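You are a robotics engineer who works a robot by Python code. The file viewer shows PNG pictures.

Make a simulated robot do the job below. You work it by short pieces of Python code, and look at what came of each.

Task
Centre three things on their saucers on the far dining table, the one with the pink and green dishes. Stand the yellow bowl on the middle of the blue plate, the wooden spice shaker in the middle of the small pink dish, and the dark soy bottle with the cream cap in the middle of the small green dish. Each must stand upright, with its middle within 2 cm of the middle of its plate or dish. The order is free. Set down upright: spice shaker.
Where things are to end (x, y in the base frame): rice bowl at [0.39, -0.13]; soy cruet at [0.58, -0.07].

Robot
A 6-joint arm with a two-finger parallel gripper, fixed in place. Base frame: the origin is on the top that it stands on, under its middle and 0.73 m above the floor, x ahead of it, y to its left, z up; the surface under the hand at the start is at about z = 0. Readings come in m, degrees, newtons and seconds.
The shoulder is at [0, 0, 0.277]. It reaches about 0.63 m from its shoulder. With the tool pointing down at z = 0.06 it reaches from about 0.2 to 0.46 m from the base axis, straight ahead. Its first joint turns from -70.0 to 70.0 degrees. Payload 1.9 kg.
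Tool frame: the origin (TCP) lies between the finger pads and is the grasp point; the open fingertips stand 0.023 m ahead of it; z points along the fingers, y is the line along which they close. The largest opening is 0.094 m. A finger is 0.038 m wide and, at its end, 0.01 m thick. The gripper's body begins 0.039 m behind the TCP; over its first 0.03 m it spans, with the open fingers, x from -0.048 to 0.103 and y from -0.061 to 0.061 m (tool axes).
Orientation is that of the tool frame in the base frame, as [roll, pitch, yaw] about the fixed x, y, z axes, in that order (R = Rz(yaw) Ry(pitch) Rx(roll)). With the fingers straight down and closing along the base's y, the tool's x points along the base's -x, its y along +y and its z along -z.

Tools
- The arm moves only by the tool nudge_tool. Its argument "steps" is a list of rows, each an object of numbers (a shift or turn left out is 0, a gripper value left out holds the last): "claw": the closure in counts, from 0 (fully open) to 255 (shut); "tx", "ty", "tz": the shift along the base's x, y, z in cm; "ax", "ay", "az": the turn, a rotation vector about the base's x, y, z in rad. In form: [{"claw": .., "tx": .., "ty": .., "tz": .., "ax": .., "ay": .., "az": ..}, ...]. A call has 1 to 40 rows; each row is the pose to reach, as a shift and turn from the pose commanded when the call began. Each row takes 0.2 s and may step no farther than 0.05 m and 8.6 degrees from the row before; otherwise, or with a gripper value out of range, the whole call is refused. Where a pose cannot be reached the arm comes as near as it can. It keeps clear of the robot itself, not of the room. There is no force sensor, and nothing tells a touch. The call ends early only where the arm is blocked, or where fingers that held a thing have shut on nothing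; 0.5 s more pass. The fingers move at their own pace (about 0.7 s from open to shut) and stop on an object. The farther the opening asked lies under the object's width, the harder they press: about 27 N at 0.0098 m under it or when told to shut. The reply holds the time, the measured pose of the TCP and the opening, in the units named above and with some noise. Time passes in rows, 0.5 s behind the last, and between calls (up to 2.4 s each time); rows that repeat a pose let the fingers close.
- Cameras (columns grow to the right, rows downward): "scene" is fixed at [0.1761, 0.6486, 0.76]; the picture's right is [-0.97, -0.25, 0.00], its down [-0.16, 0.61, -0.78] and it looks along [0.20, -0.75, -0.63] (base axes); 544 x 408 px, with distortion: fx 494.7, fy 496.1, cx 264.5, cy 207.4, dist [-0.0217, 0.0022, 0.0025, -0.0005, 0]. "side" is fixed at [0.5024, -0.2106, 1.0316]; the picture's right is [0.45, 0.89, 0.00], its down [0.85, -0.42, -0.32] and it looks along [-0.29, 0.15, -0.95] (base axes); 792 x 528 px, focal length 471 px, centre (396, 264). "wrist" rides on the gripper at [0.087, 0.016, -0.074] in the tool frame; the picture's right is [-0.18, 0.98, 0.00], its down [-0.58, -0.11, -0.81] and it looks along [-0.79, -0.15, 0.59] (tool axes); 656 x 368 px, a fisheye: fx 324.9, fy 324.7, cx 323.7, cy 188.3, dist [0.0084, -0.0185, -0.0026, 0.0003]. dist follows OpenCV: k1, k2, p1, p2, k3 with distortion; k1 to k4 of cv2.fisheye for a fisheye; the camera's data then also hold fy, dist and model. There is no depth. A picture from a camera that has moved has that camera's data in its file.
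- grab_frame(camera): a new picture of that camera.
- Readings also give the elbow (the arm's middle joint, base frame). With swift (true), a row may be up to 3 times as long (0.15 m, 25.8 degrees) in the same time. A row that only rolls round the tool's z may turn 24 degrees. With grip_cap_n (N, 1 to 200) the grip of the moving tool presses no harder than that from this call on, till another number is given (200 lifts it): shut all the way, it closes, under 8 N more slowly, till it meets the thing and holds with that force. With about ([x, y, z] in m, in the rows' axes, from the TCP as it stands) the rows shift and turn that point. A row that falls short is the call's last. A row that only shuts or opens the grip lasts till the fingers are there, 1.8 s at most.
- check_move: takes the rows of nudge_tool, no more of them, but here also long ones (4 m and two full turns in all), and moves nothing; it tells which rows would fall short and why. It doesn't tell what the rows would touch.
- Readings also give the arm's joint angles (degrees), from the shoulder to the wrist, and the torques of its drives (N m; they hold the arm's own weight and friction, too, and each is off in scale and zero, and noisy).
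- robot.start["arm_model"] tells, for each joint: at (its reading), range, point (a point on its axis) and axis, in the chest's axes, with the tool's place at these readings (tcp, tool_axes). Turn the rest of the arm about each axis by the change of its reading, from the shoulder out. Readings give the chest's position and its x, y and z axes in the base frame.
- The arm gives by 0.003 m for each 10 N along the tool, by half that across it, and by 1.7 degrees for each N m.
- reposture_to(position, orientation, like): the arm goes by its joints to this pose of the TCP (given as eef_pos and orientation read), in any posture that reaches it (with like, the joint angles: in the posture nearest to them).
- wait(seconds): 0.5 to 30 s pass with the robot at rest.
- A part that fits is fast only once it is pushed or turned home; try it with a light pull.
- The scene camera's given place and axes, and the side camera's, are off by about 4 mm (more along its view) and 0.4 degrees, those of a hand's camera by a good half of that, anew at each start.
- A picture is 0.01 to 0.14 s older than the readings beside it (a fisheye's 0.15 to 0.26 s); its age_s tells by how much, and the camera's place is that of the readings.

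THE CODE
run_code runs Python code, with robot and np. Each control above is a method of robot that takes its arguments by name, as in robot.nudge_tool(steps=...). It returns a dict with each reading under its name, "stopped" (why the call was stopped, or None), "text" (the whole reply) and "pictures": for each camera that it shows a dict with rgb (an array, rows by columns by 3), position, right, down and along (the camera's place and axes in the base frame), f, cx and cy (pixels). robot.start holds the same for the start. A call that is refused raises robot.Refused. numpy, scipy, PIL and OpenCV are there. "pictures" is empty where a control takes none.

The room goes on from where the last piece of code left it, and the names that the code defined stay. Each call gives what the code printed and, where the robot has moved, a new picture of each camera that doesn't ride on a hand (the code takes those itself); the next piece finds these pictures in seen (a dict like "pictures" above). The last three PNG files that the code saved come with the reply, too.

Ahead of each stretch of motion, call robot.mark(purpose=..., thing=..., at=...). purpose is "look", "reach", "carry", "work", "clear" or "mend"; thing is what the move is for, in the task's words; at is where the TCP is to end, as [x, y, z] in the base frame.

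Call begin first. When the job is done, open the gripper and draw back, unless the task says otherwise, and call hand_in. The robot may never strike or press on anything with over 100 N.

Request:
begin()

```text
The code runs in /workdir/runs/start0.
time_s: 0.0
eef_pos: [0.2135, -0.2476, 0.3351]
orientation: [-180.0, 0.1, 179.9]
width: 0.094
joint angles: [49.4, 22.9, 0.0, 74.6, -30.4, 99.2, -79.8]
joint torques: [0.1, -8.97, 0.31, -4.2, 0.02, 0.01, -0.08]
elbow: [0.0791, -0.0924, 0.5042]
chest position: [0.0006, -0.0009, 0.2758]
chest axes: [[1.0, 0.0, 0.0], [0.0, 1.0, 0.0], [0.0, 0.0, 1.0]]
at 0 s; pictures: scene, side
```

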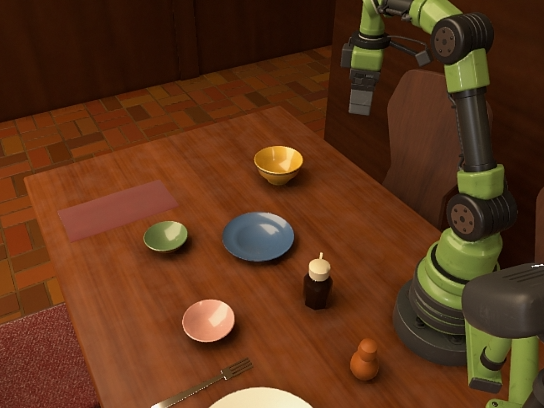

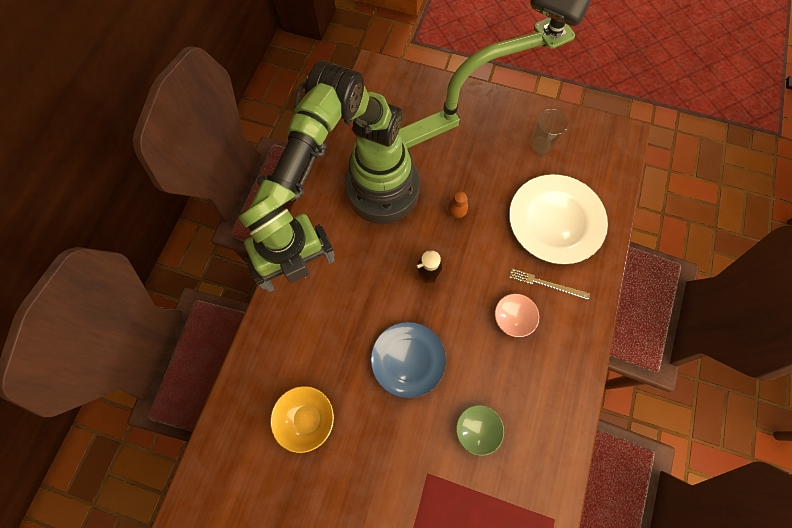

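```python
import cv2, json
from PIL import Image
s=robot.start
for k,v in s.items():
    if k=='pictures':
        for c,p in v.items():
            print(c,{a:(b if a!='rgb' else b.shape) for a,b in p.items()})
    else: print(k,v)
w=robot.grab_frame(camera='wrist')
print({a:(b if a!='rgb' else b.shape) for a,b in w['pictures']['wrist'].items()})
Image.fromarray(w['pictures']['wrist']['rgb']).resize((1312,736),Image.LANCZOS).save('w.png')
Image.fromarray(s['pictures']['scene']['rgb']).crop((120,120,420,408)).resize((1200,1152),Image.LANCZOS).save('a.png')
Image.fromarray(s['pictures']['side']['rgb']).crop((250,170,570,480)).resize((1280,1240),Image.LANCZOS).save('b.png')
```

```text
stopped None
text time_s: 0.0
eef_pos: [0.2135, -0.2476, 0.3351]
orientation: [-180.0, 0.1, 179.9]
width: 0.094
joint angles: [49.4, 22.9, 0.0, 74.6, -30.4, 99.2, -79.8]
joint torques: [0.1, -8.97, 0.31, -4.2, 0.02, 0.01, -0.08]
elbow: [0.0791, -0.0924, 0.5042]
chest position: [0.0006, -0.0009, 0.2758]
chest axes: [[1.0, 0.0, 0.0], [0.0, 1.0, 0.0], [0.0, 0.0, 1.0]]
time_s 0.0
eef_pos [0.2135, -0.2476, 0.3351]
orientation [-180.0, 0.1, 179.9]
width 0.094
joint angles [49.4, 22.9, 0.0, 74.6, -30.4, 99.2, -79.8]
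joint torques [0.1, -8.97, 0.31, -4.2, 0.02, 0.01, -0.08]
elbow [0.0791, -0.0924, 0.5042]
chest position [0.0006, -0.0009, 0.2758]
chest axes [[1.0, 0.0, 0.0], [0.0, 1.0, 0.0], [0.0, 0.0, 1.0]]
scene {'position': array([0.1761, 0.6486, 0.76  ]), 'right': array([-0.9673, -0.2538,  0.    ]), 'down': array([-0.1599,  0.6093, -0.7766]), 'along': array([ 0.1971, -0.7512, -0.63  ]), 'f': 494.7, 'cx': 264.5, 'cy': 207.4, 'fy': 496.1, 'dist': array([-0.0217,  0.0022,  0.0025, -0.0005,  0.    ]), 'model': 'radial', 'age_s': 0.019, 'rgb': (408, 544, 3)}
wrist {'position': array([ 0.1258, -0.2307,  0.4101]), 'right': array([ 1.855e-01,  9.827e-01, -1.000e-04]), 'down': array([ 0.5809, -0.1096,  0.8066]), 'along': array([ 0.7926, -0.1497, -0.5911]), 'f': 324.9, 'cx': 323.7, 'cy': 188.3, 'fy': 324.7, 'dist': array([ 0.0084, -0.0185, -0.0026,  0.0003]), 'model': 'fisheye', 'age_s': 0.209, 'rgb': (368, 656, 3)}
side {'position': array([ 0.5024, -0.2106,  1.0316]), 'right': array([0.4487, 0.8937, 0.    ]), 'down': array([ 0.8452, -0.4244, -0.3247]), 'along': array([-0.2902,  0.1457, -0.9458]), 'f': 470.7, 'cx': 396.0, 'cy': 264.0, 'age_s': 0.02, 'rgb': (528, 792, 3)}
arm_model {'at': [49.38, 22.88, 0.0, 74.57, -30.4, 99.19, -79.76], 'range': [[-68.0, 68.0], [-84.0, 118.0], [0.0, 0.0], [2.0, 147.0], [-164.0, 164.0], [-164.0, 164.0], [-172.0, 172.0]], 'point': [[0.0, 0.0, -0.107], [0.0, 0.0, 0.0], [0.0196, -0.0228, 0.0712], [0.0798, -0.093, 0.2279], [0.1237, -0.1442, 0.2436], [0.2125, -0.2478, 0.2258], [0.2126, -0.2478, 0.1658]], 'axis': [[0.0, 0.0, -1.0], [0.7591, 0.651, 0.0], [0.0, 0.0, 0.0], [0.7591, 0.651, 0.0], [0.6455, -0.7527, -0.1297], [0.8528, 0.1529, -0.4993], [0.001, -0.0001, -1.0]], 'slides': [False, False, False, False, False, False, False], 'tcp': [0.2127, -0.2478, 0.0588],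 'tool_axes': [[-1.0, 0.0012, -0.001], [0.0012, 1.0, -0.0001], [0.001, -0.0001, -1.0]]}
{'position': array([ 0.1258, -0.2307,  0.4101]), 'right': array([ 1.855e-01,  9.827e-01, -1.000e-04]), 'down': array([ 0.5809, -0.1096,  0.8066]), 'along': array([ 0.7926, -0.1497, -0.5911]), 'f': 324.9, 'cx': 323.7, 'cy': 188.3, 'fy': 324.7, 'dist': array([ 0.0084, -0.0185, -0.0026,  0.0003]), 'model': 'fisheye', 'age_s': 0.209, 'rgb': (368, 656, 3)}
at 0 s; pictures: w.png, a.png, b.png
```

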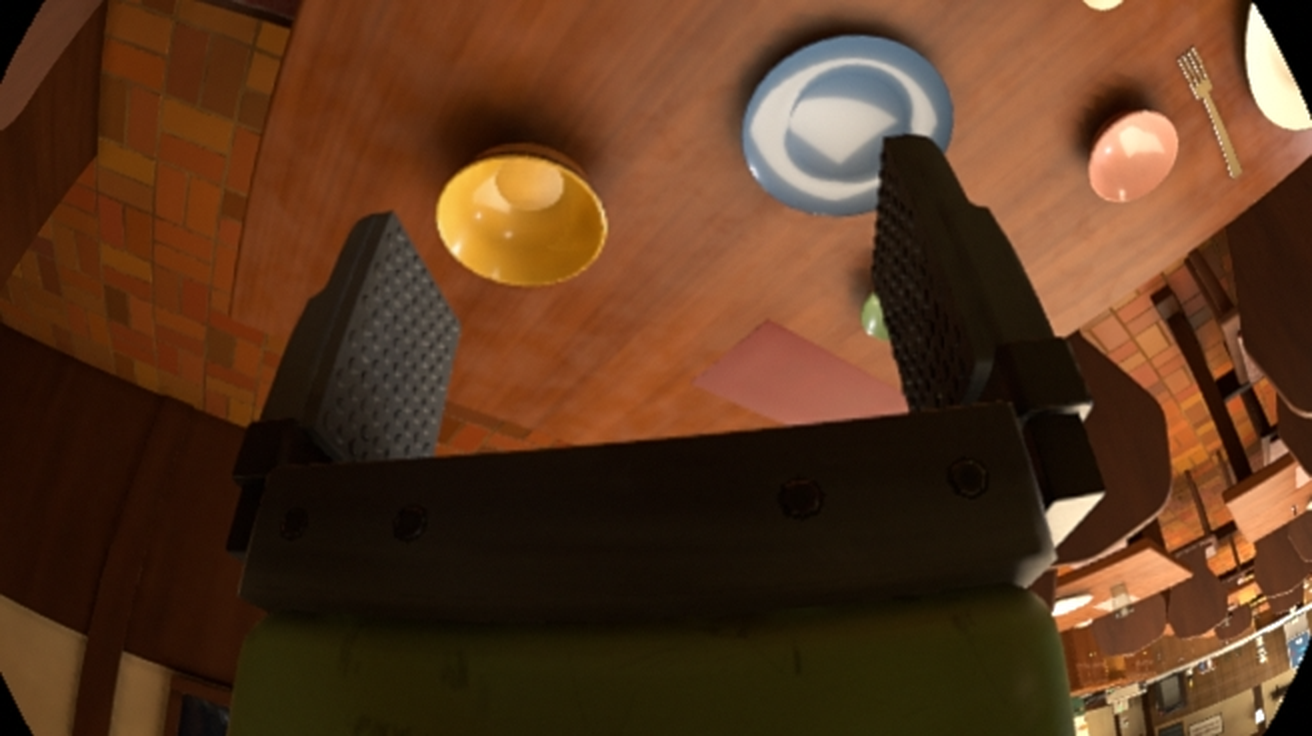

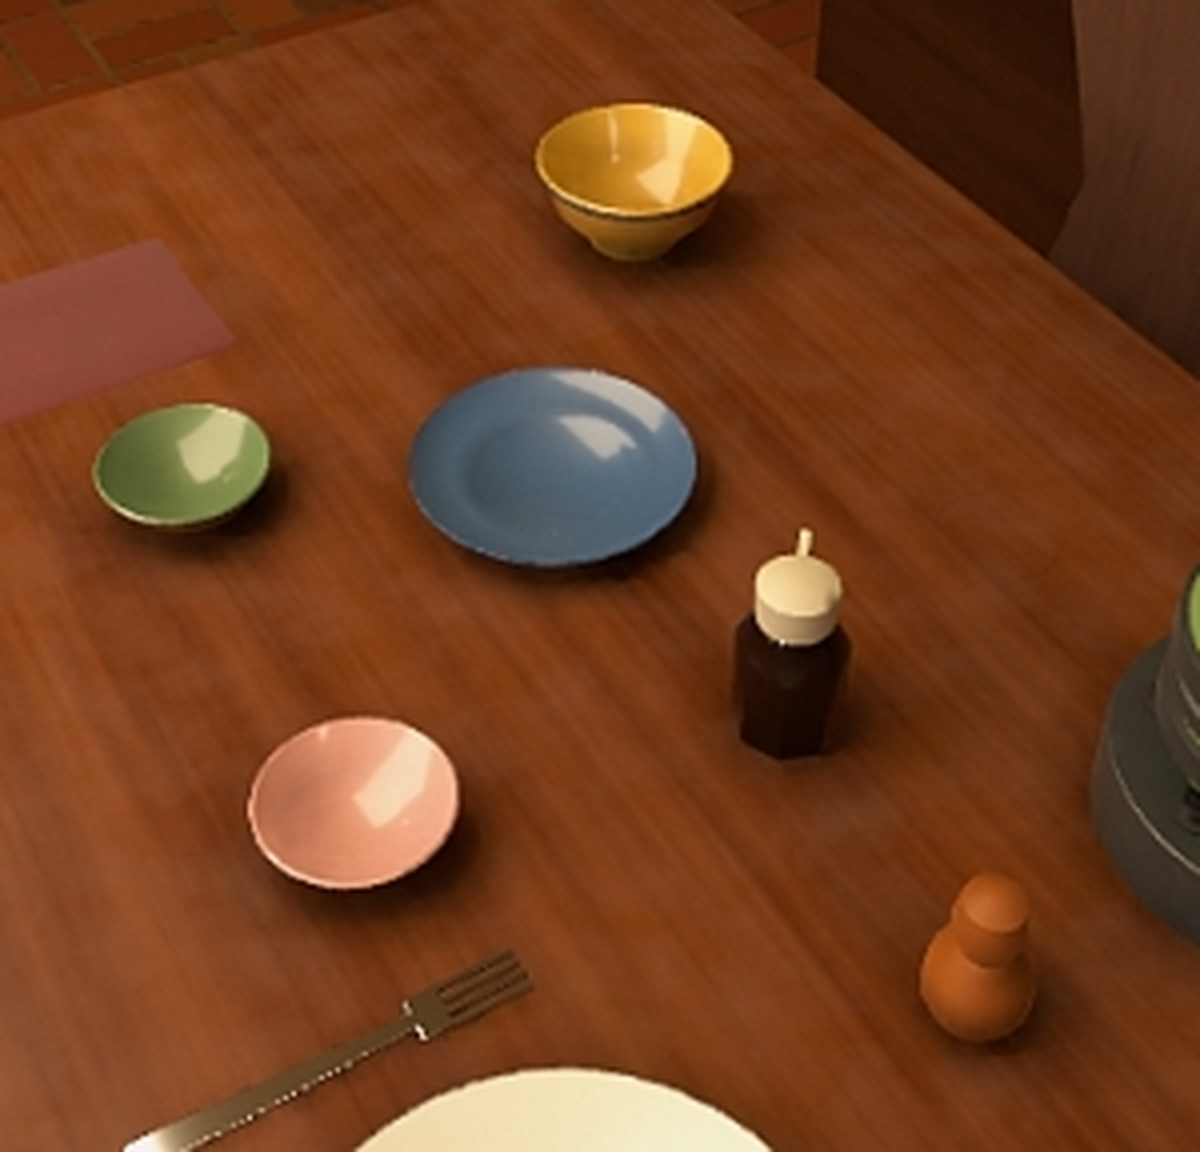

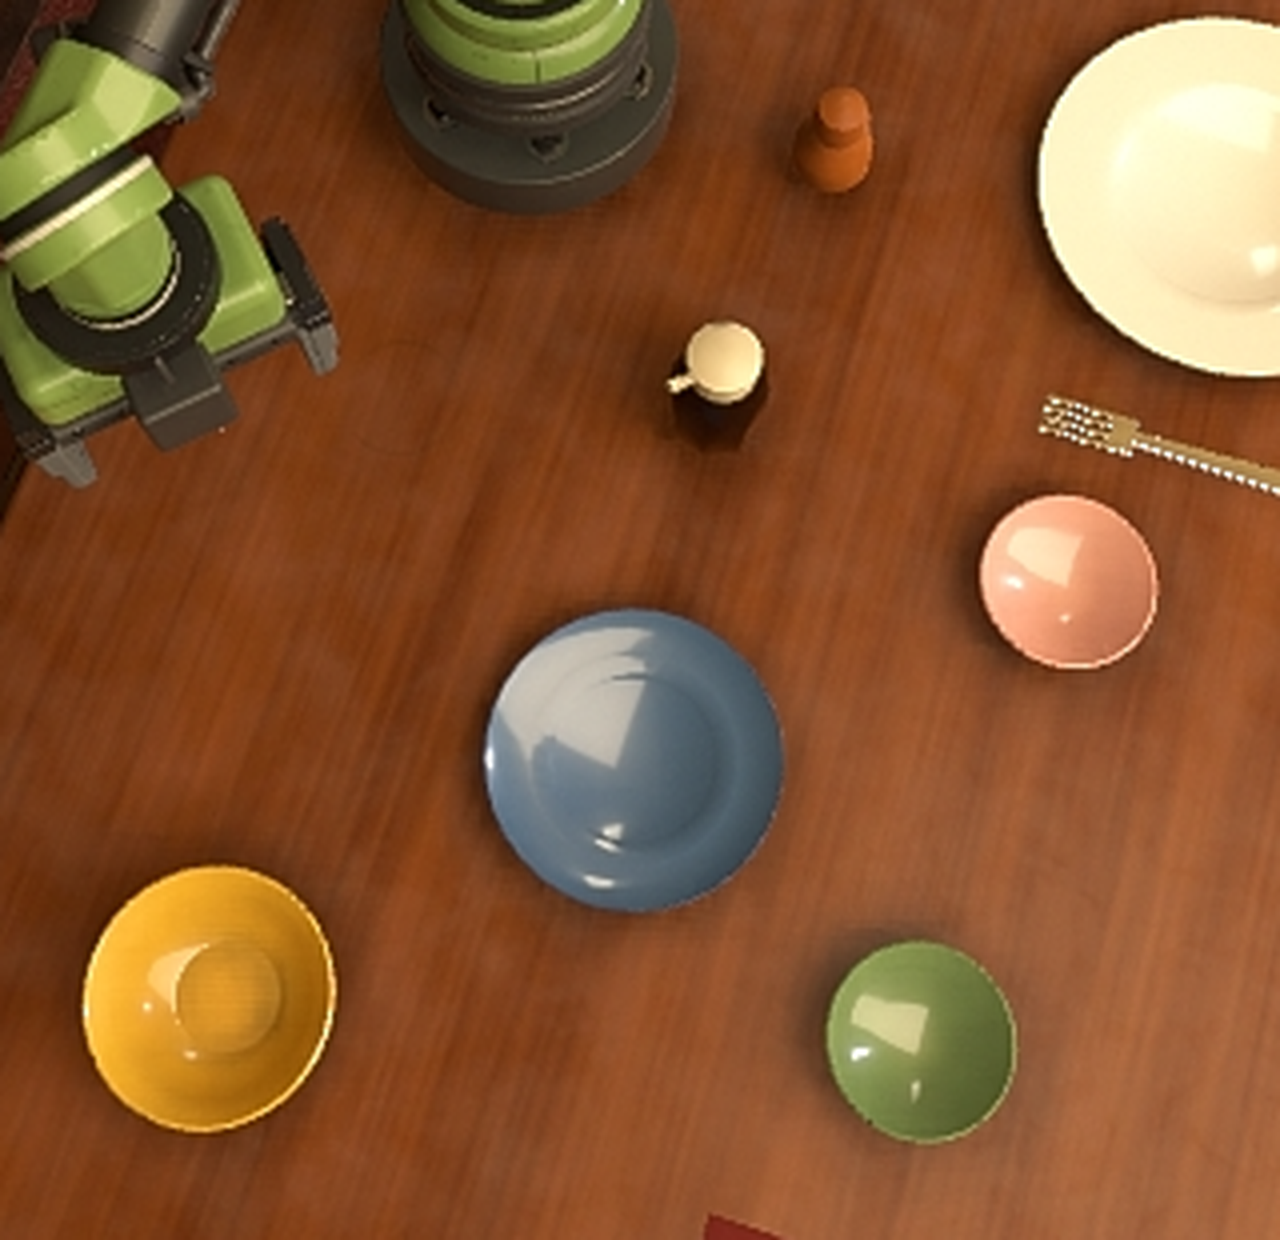

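```python
from scipy.spatial.transform import Rotation as Rot
from scipy.optimize import least_squares
from PIL import ImageDraw
np.set_printoptions(precision=4,suppress=True)
def Kof(c): return np.array([[c['f'],0,c['cx']],[0,c.get('fy',c['f']),c['cy']],[0,0,1.]])
def Rof(c): return np.array([c['right'],c['down'],c['along']])
def proj(c,P):
    P=np.atleast_2d(np.array(P,float)); Q=(P-c['position'])@Rof(c).T
    m=c.get('model')
    if m=='fisheye':
        r=np.hypot(Q[:,0],Q[:,1]); th=np.arctan2(r,Q[:,2]); k=c['dist']
        td=th*(1+k[0]*th**2+k[1]*th**4+k[2]*th**6+k[3]*th**8)
        s_=td/np.maximum(r,1e-9)
        return np.c_[c['f']*Q[:,0]*s_+c['cx'],c['fy']*Q[:,1]*s_+c['cy']]
    d=np.array(c.get('dist',np.zeros(5)),float)
    return cv2.projectPoints(Q,np.zeros(3),np.zeros(3),Kof(c),d)[0][:,0]
def ray(c,uv):
    uv=np.array(uv,float).reshape(-1,1,2)
    if c.get('model')=='fisheye': n=cv2.fisheye.undistortPoints(uv,Kof(c),np.array(c['dist'],float))[:,0]
    else: n=cv2.undistortPoints(uv,Kof(c),np.array(c.get('dist',np.zeros(5)),float))[:,0]
    d=np.c_[n,np.ones(len(n))]@Rof(c); return d/np.linalg.norm(d,axis=1)[:,None]
def onz(c,uv,z):
    d=ray(c,uv); return c['position']+d*((z-c['position'][2])/d[:,2])[:,None]
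def tri(obs):
    A=np.zeros((3,3));b=np.zeros(3)
    for c,uv in obs:
        d=ray(c,uv)[0];M=np.eye(3)-np.outer(d,d);A+=M;b+=M@c['position']
    p=np.linalg.solve(A,b)
    return p,[proj(c,p)[0]-uv for c,uv in obs]
def avg(cam,n=6):
    L=[robot.grab_frame(camera=cam)['pictures'][cam] for i in range(n)]
    c=dict(L[-1]); c['rgb']=np.mean([l['rgb'].astype(float) for l in L],0).round().astype(np.uint8)
    for k in ['position','right','down','along']: c[k]=np.mean([l[k] for l in L],0)
    return c
SC=avg('scene');SD=avg('side');W0=avg('wrist')
A_=lambda x,y:(120+x/4-.5,120+y/4-.5)
B_=lambda x,y:(250+x/4-.5,170+y/4-.5)
for n,a,b in [('bowl',(634,159),(210,999)),('plate',(553,466),(634,760)),('green',(182,465),(921,1041)),('pink',(354,802),(1069,581)),('cap',(797,583),(725,356)),('spout',(806,532),(672,384)),('shaker',(996,900),(843,108))]:
    print(n,tri([(SC,A_(*a)),(SD,B_(*b))]))
def crop(c,box,sc,name=None,curves=(),gamma=1):
    im=c['rgb']
    if gamma!=1: im=(255*(im/255.)**gamma).astype(np.uint8)
    im=Image.fromarray(im).crop(box).resize((int((box[2]-box[0])*sc),int((box[3]-box[1])*sc)),Image.BICUBIC)
    d=ImageDraw.Draw(im)
    for P in curves:
        uv=(proj(c,P)+.5-np.array(box[:2]))*sc
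        for u,v in uv: d.ellipse([u-1,v-1,u+1,v+1],fill=(0,255,255))
    if name: im.save(name)
    return im
crop(SC,(290,240,400,390),8,'a.png',gamma=.6)
crop(SD,(400,180,490,295),10,'b.png',gamma=.6)
```

```text
bowl (array([ 0.409 , -0.3689,  0.0693]), [array([-0.4301,  0.0899]), array([-0.3948, -0.4281])])
plate (array([ 0.3955, -0.1286,  0.0241]), [array([-0.0372,  0.0179]), array([-0.0326, -0.0405])])
green (array([ 0.5851, -0.0646,  0.0375]), [array([0.4496, 0.0104]), array([0.3909, 0.3073])])
pink (array([0.4184, 0.1239, 0.0364]), [array([ 0.7188, -0.0493]), array([0.4917, 0.3707])])
cap (array([0.2408, 0.0031, 0.1038]), [array([ 0.7177, -0.1144]), array([0.439 , 0.4572])])
spout (array([ 0.2424, -0.0292,  0.1055]), [array([ 0.6092, -0.0975]), array([0.3813, 0.4027])])
shaker (array([0.1339, 0.1368, 0.0814]), [array([ 0.8988, -0.1629]), array([0.4336, 0.4885])])
at 0 s; pictures: a.png, b.png
```

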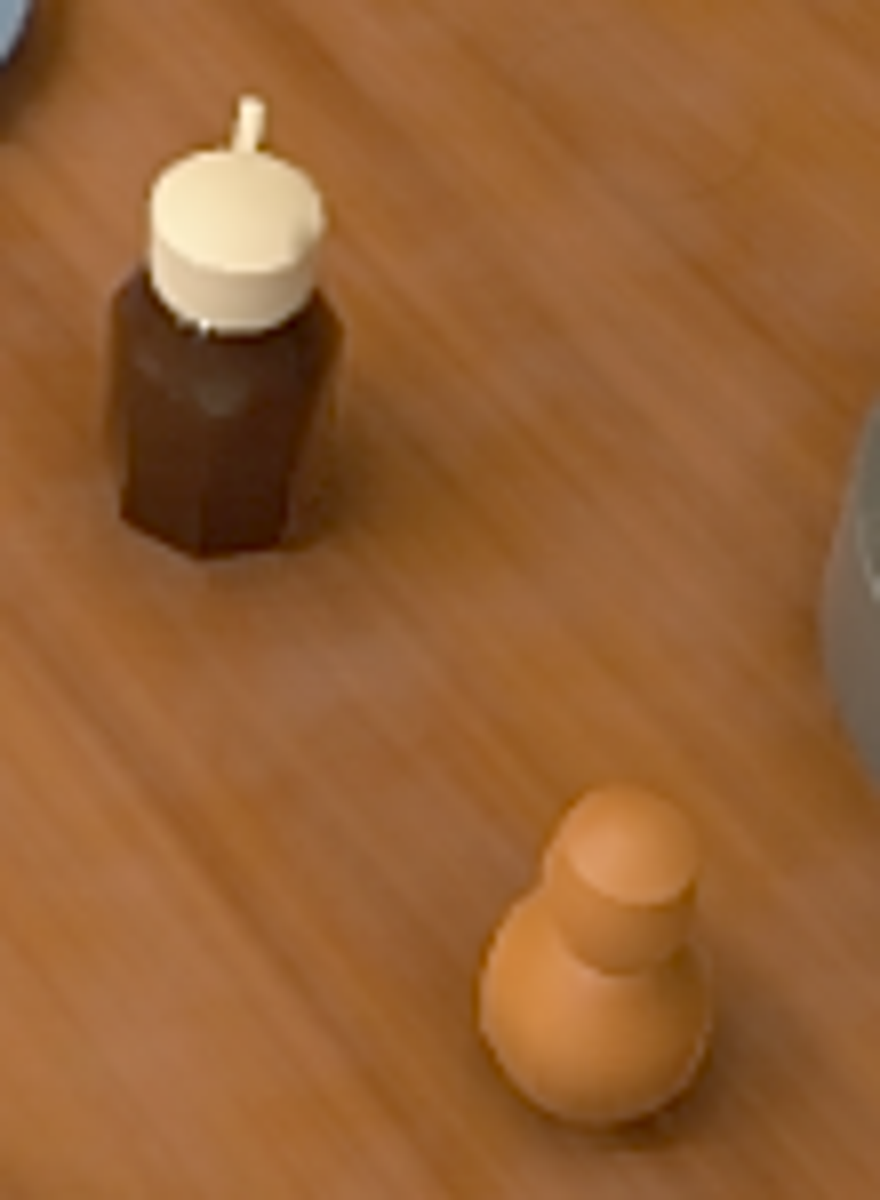

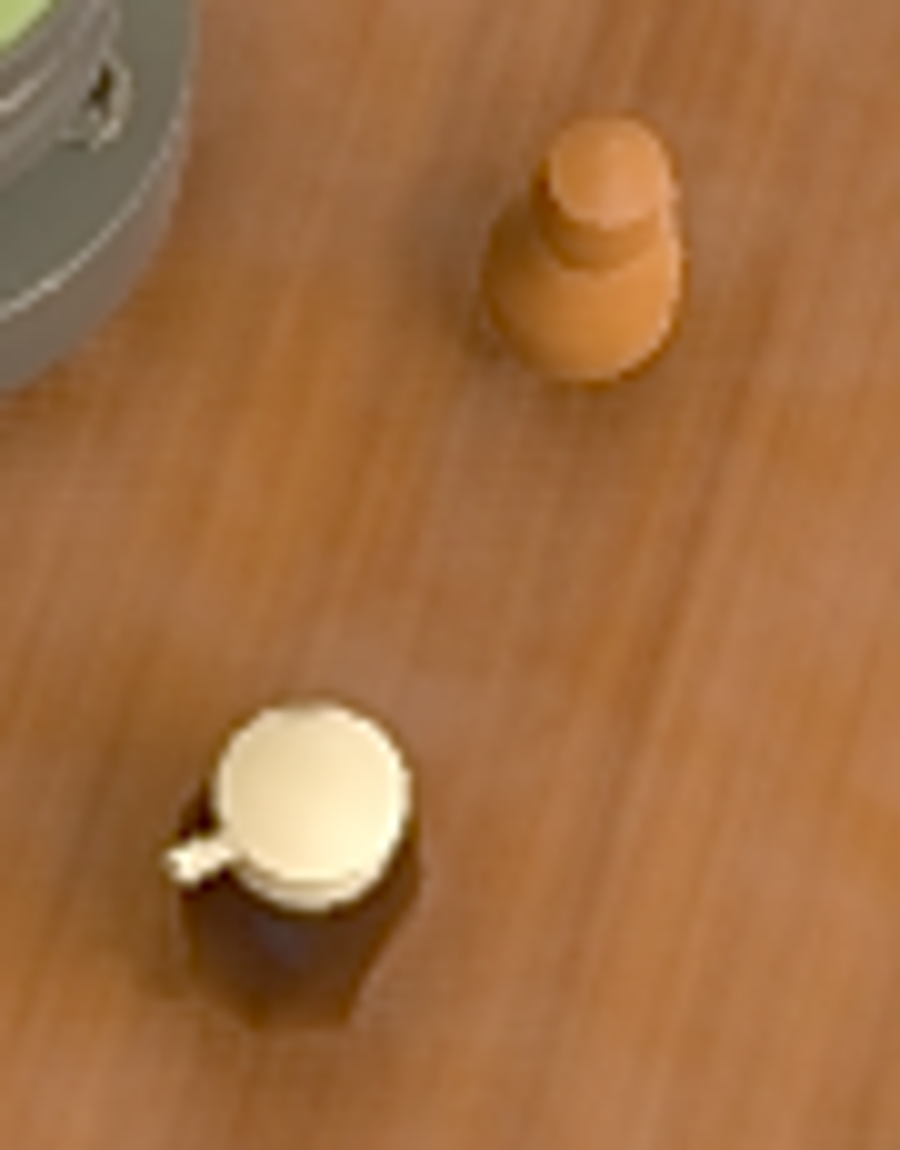

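```python
from scipy.ndimage import map_coordinates, gaussian_filter
def circ(x,y,z,r,n=72):
    t=np.linspace(0,2*np.pi,n,endpoint=False); return np.c_[x+r*np.cos(t),y+r*np.sin(t),np.full(n,z)]
def edges(c,par,w=2.5,n=72):
    uv=proj(c,circ(*par,n)); tg=np.roll(uv,-1,0)-np.roll(uv,1,0); nr=np.c_[tg[:,1],-tg[:,0]]; nr/=np.linalg.norm(nr,axis=1)[:,None]
    ts=np.arange(-w,w+.01,.1); im=c['rgb'].astype(float); out=[];st=[]
    for p,q in zip(uv,nr):
        pts=p+ts[:,None]*q
        pr=np.array([map_coordinates(im[...,k],[pts[:,1],pts[:,0]],order=1,mode='nearest') for k in range(3)])
        pr=gaussian_filter(pr,(0,4)); g=np.linalg.norm(np.gradient(pr,axis=1),axis=0); i=g.argmax(); out.append(pts[i]); st.append(g[i])
    return np.array(out),nr,np.array(st)
def fitc(cams,par,w=2.5,it=3,fixz=False):
    par=np.array(par,float); z0=par[2]
    for _ in range(it):
        E=[edges(c,par,w) for c in cams]
        def res(p):
            return np.concatenate([((proj(c,circ(*p))-e[0])*e[1]).sum(1) for c,e in zip(cams,E)]+[[(p[2]-z0)*(1e5 if fixz else 0)]])
        r=least_squares(res,par,loss='soft_l1',f_scale=.3,x_scale=.001); par=r.x
    return par,np.median(np.abs(r.fun))
G={}
for n,p in dict(bowl=(.409,-.369,.069,.064),plate=(.3955,-.1286,.024,.079),green=(.585,-.0646,.0375,.048),pink=(.4184,.124,.036,.047)).items():
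    G[n],e=fitc([SC,SD],p); print(n,G[n],e)
    if n!='green':
        print('  3cam',fitc([SC,SD,W0],G[n]),' SD+W',fitc([SD,W0],G[n]),' SC+W',fitc([SC,W0],G[n]))
cv=[circ(*G[n]) for n in G]
crop(SC,(120,120,420,408),4,'a.png',cv);crop(SD,(250,170,570,480),4,'b.png',cv);crop(W0,(180,0,656,200),3,'w.png',cv)
```

```text
bowl [ 0.4086 -0.3677  0.0714  0.0613] 0.19753461701893127
  3cam (array([ 0.4086, -0.3677,  0.0709,  0.0612]), np.float64(0.2925087652920919))  SD+W (array([ 0.4087, -0.368 ,  0.068 ,  0.0613]), np.float64(0.28333293682650595))  SC+W (array([ 0.4074, -0.3657,  0.0727,  0.0614]), np.float64(0.4150495689709942))
plate [ 0.395  -0.1277  0.0286  0.0788] 0.21041299411984105
  3cam (array([ 0.3949, -0.1281,  0.0281,  0.0786]), np.float64(0.4144918189363444))  SD+W (array([ 0.3943, -0.128 ,  0.0261,  0.0784]), np.float64(0.42527637111721506))  SC+W (array([ 0.3968, -0.1302,  0.0259,  0.0793]), np.float64(0.4710946259323681))
green [ 0.5841 -0.065   0.0392  0.0467] 0.4904242289533678
pink [0.4187 0.1237 0.0376 0.0477] 0.39505265633183806
  3cam (array([0.4186, 0.1235, 0.0372, 0.0475]), np.float64(0.5041982475886715))  SD+W (array([0.4172, 0.1241, 0.0351, 0.0476]), np.float64(0.25904056228896194))  SC+W (array([0.4203, 0.1227, 0.0357, 0.0476]), np.float64(0.42637430274060567))
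at 0 s; pictures: a.png, b.png, w.png
```

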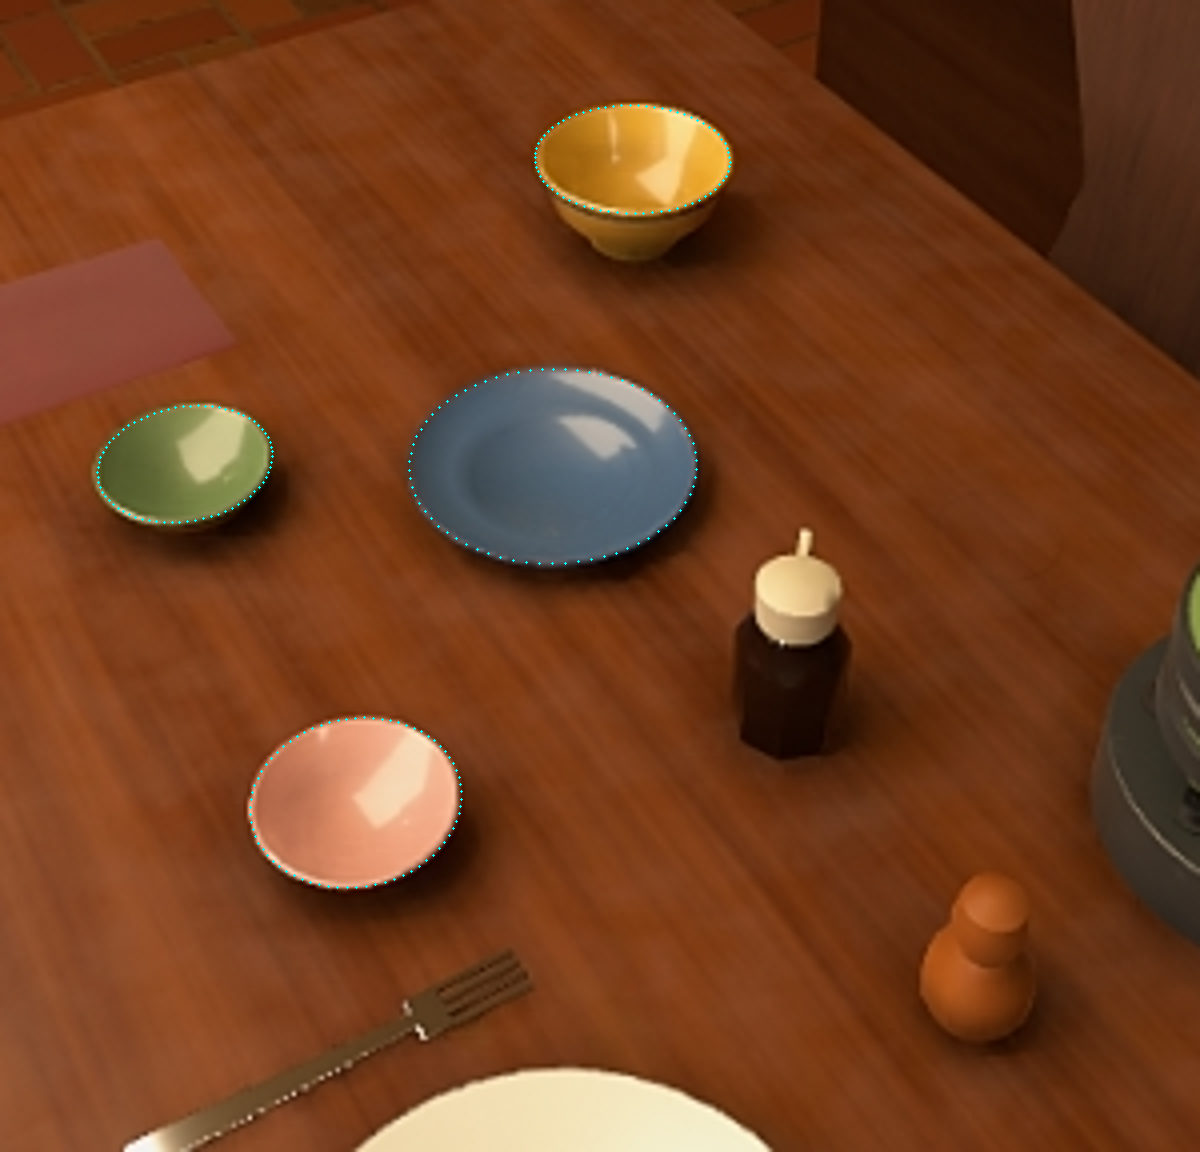

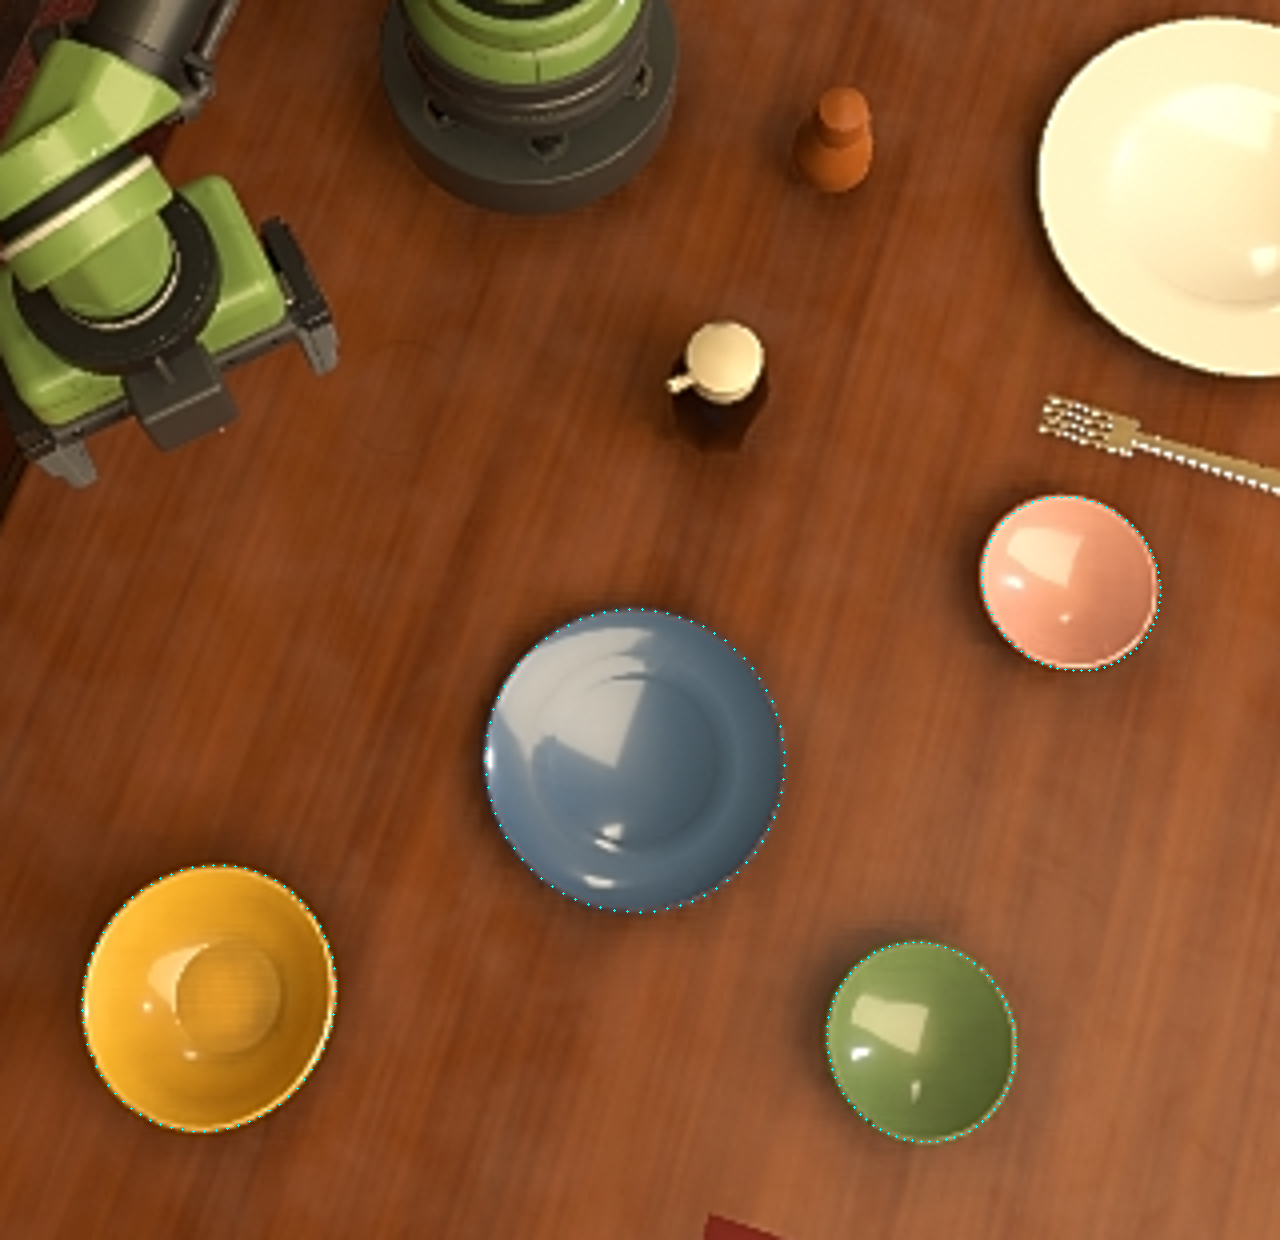

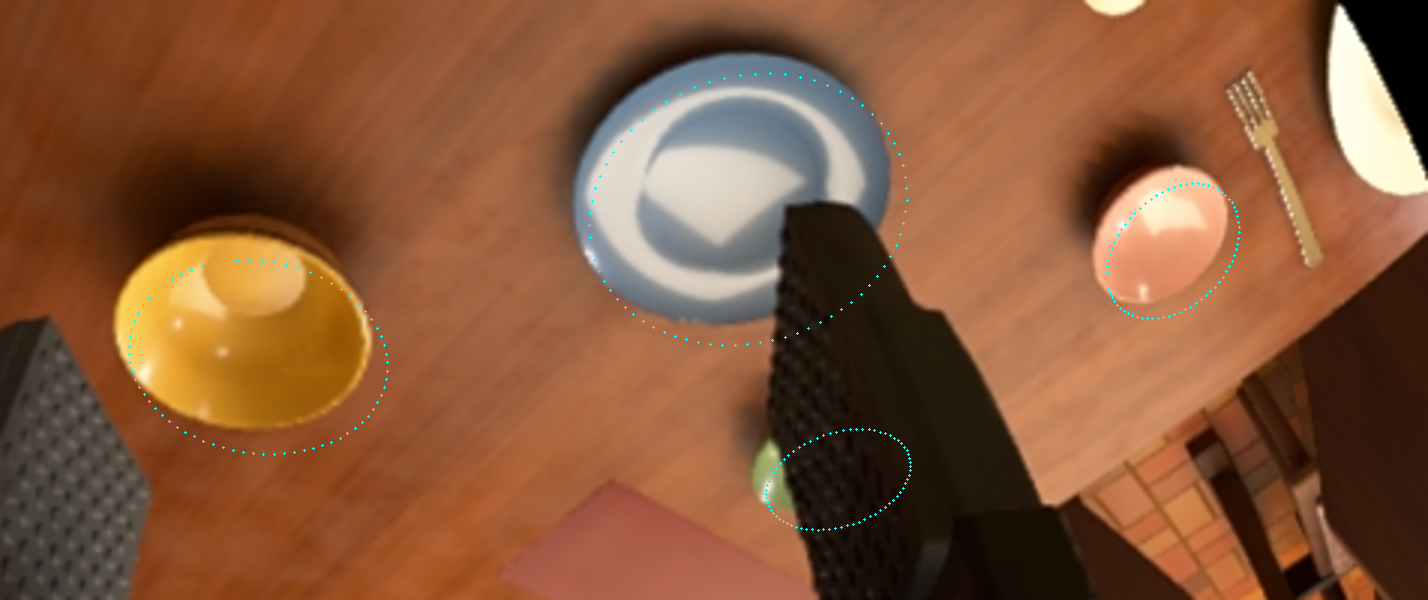

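```python
def Rt(o): return Rot.from_euler('xyz',o,degrees=True).as_matrix()
def seg(a,b,n=12): return np.linspace(np.array(a,float),np.array(b,float),n)
def fingers(p,R,wd):
    L=[]
    for sg in (-1,1):
        y0=sg*wd/2;y1=sg*(wd/2+.01)
        for a,b in [((-.019,y0,.023),(.019,y0,.023)),((-.019,y1,.023),(.019,y1,.023)),((-.019,y0,.023),(-.019,y0,-.039)),((.019,y0,.023),(.019,y0,-.039))]:
            L.append(seg(a,b)@R.T+p)
    return L
rs=[robot.grab_frame(camera='scene') for i in range(5)]
print(rs[0].keys()); print([r.get('eef_pos') for r in rs])
F=fingers(np.array(s['eef_pos']),Rt(s['orientation']),.094)
base=[circ(0,0,0,.088),circ(0,0,.04,.088)]
def sheet(ims,name):
    W=sum(i.width for i in ims);H=max(i.height for i in ims);S=Image.new('RGB',(W,H));x=0
    for i in ims: S.paste(i,(x,0));x+=i.width
    S.save(name)
sheet([crop(SC,(330,20,410,130),8,None,F,.6),crop(SD,(235,210,345,300),8,None,F,.6)],'a.png')
sheet([crop(SC,(380,240,500,380),6,None,base,.6),crop(SD,(330,130,440,240),7,None,base,.6)],'b.png')
crop(W0,(0,0,656,368),2.5,'w.png',F,.6)
```

```text
dict_keys(['stopped', 'text', 'taken', 'pictures'])
[None, None, None, None, None]
at 0 s; pictures: a.png, b.png, w.png
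```

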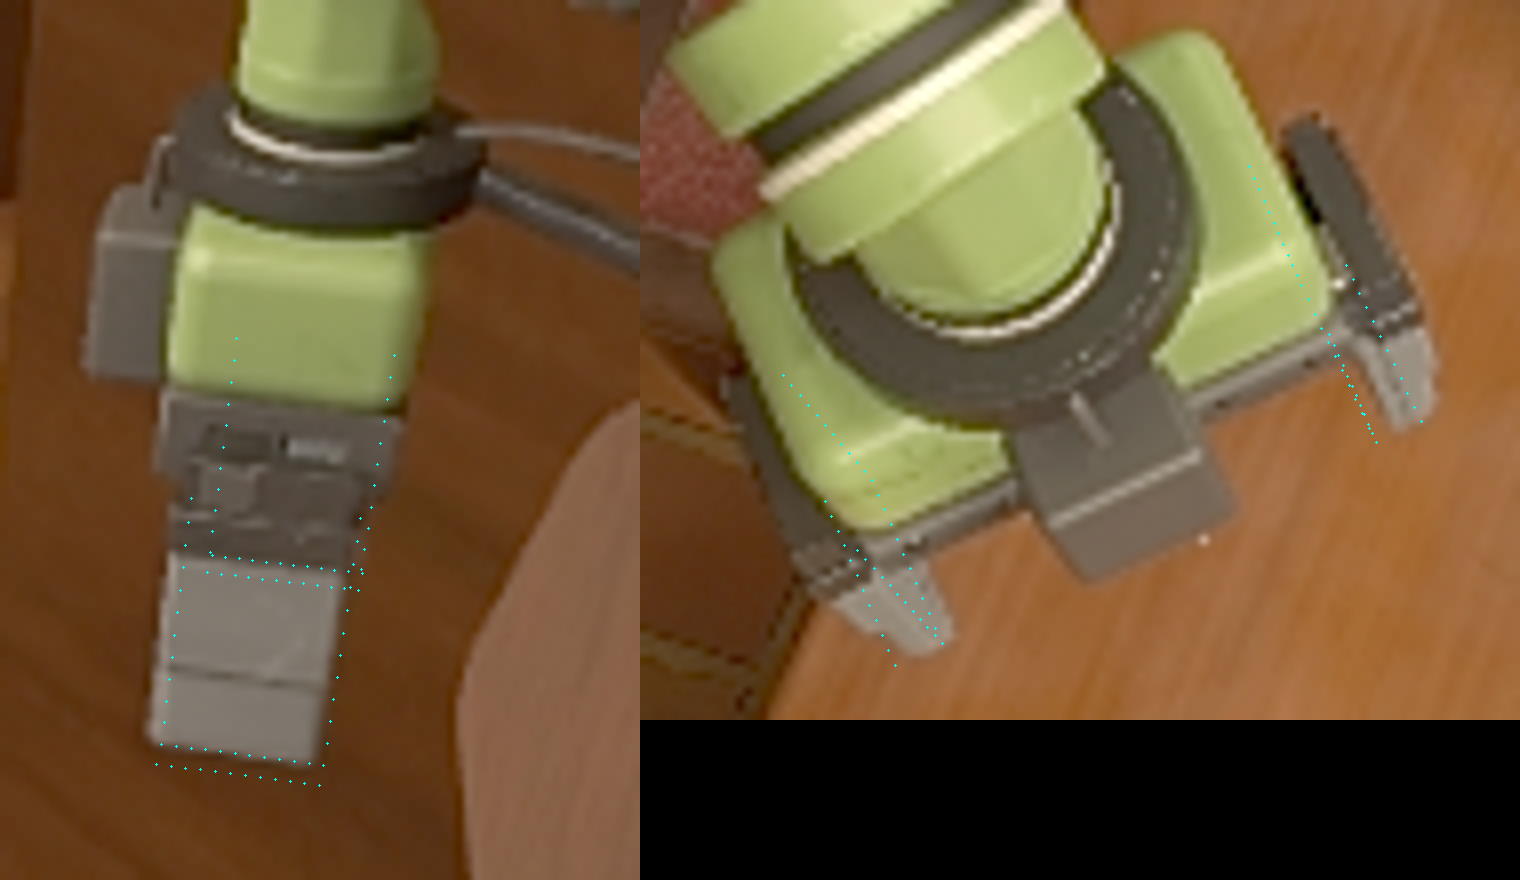

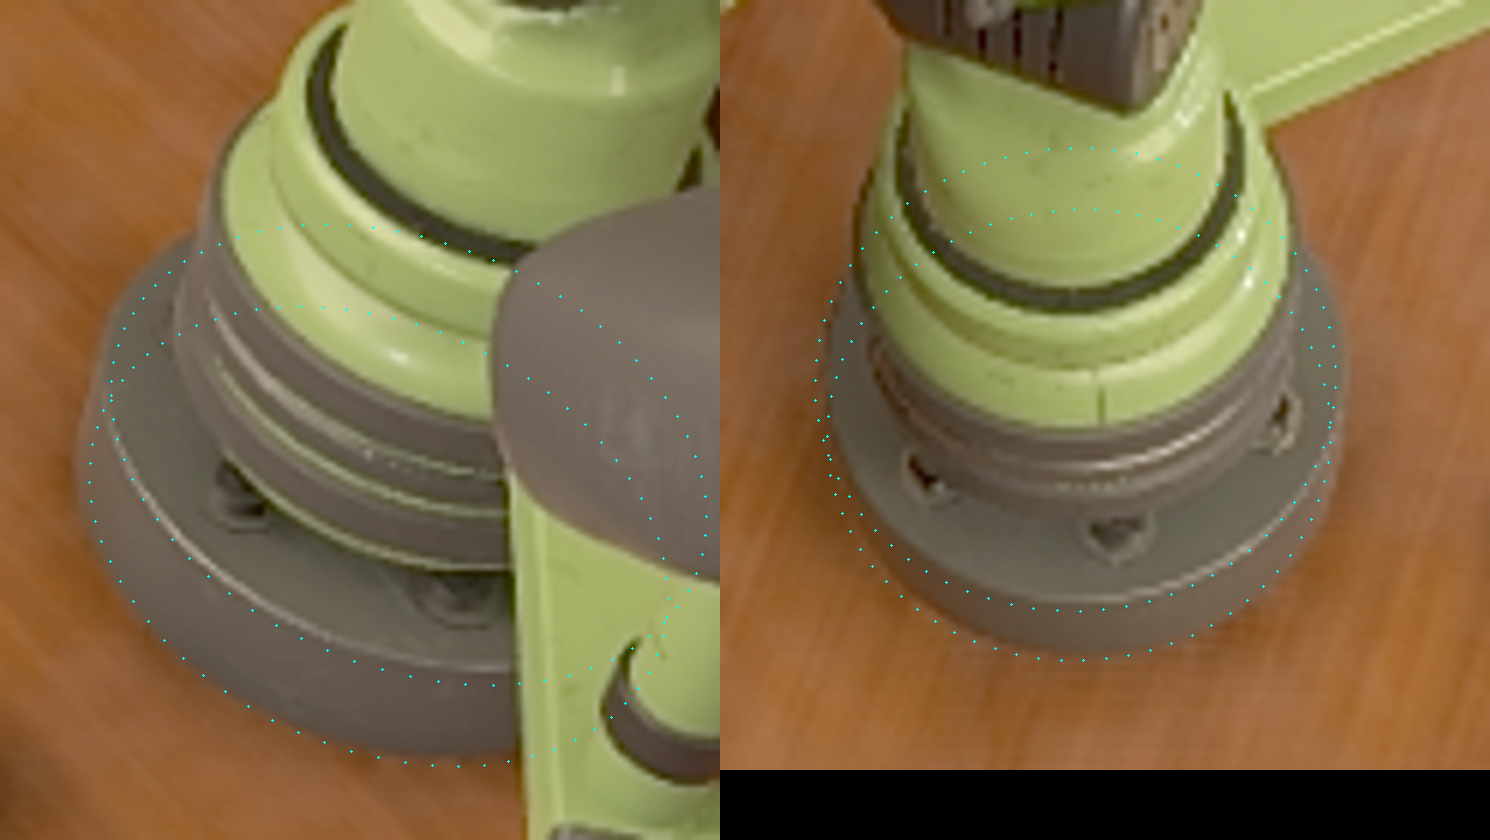

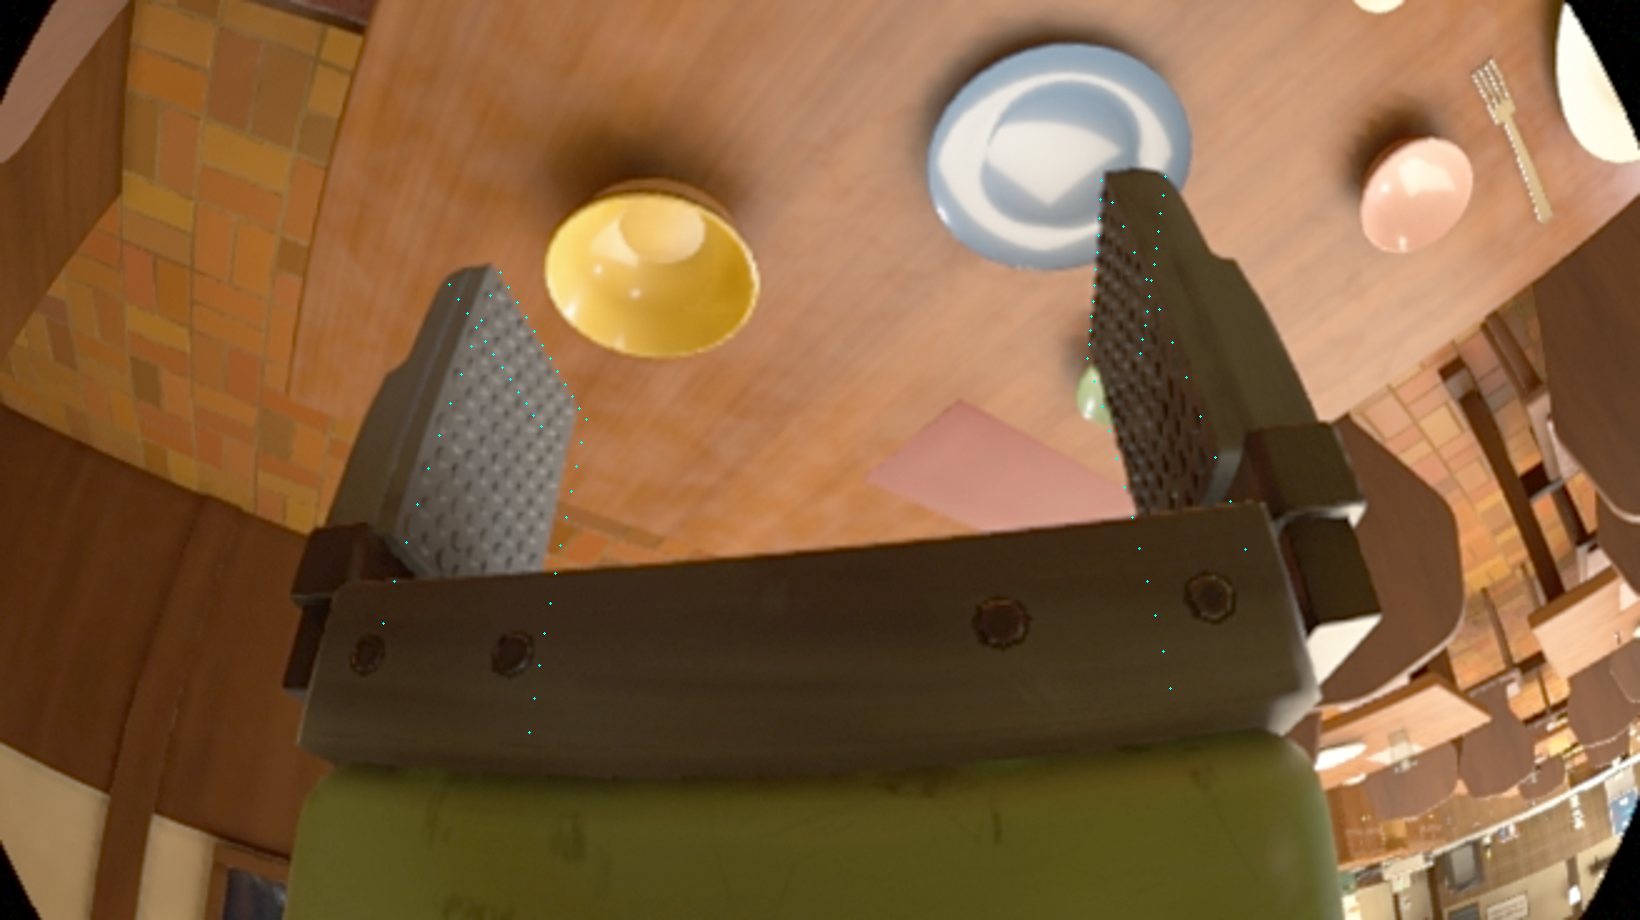

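```python
def grid(ims,name,nc):
    w=max(i.width for i in ims);h=max(i.height for i in ims);nr=(len(ims)+nc-1)//nc
    S=Image.new('RGB',(w*nc,h*nr))
    for k,i in enumerate(ims): S.paste(i,((k%nc)*w,(k//nc)*h))
    S.save(name)
def zoom(c,u,v,h=15,sc=12,g=.7): return crop(c,(u-h,v-h,u+h,v+h),sc,None,(),g)
Z=[(SC,178,205),(SD,428,475),(W0,384,161),(SC,160,180),(W0,347,191),(SC,70,240),(SD,553,513),(SC,245,365),(SD,515,275),(W0,596,30),(SD,586,296),(W0,616,85)]
grid([zoom(*z) for z in Z],'a.png',4)
```

```text
at 0 s; pictures: a.png
```

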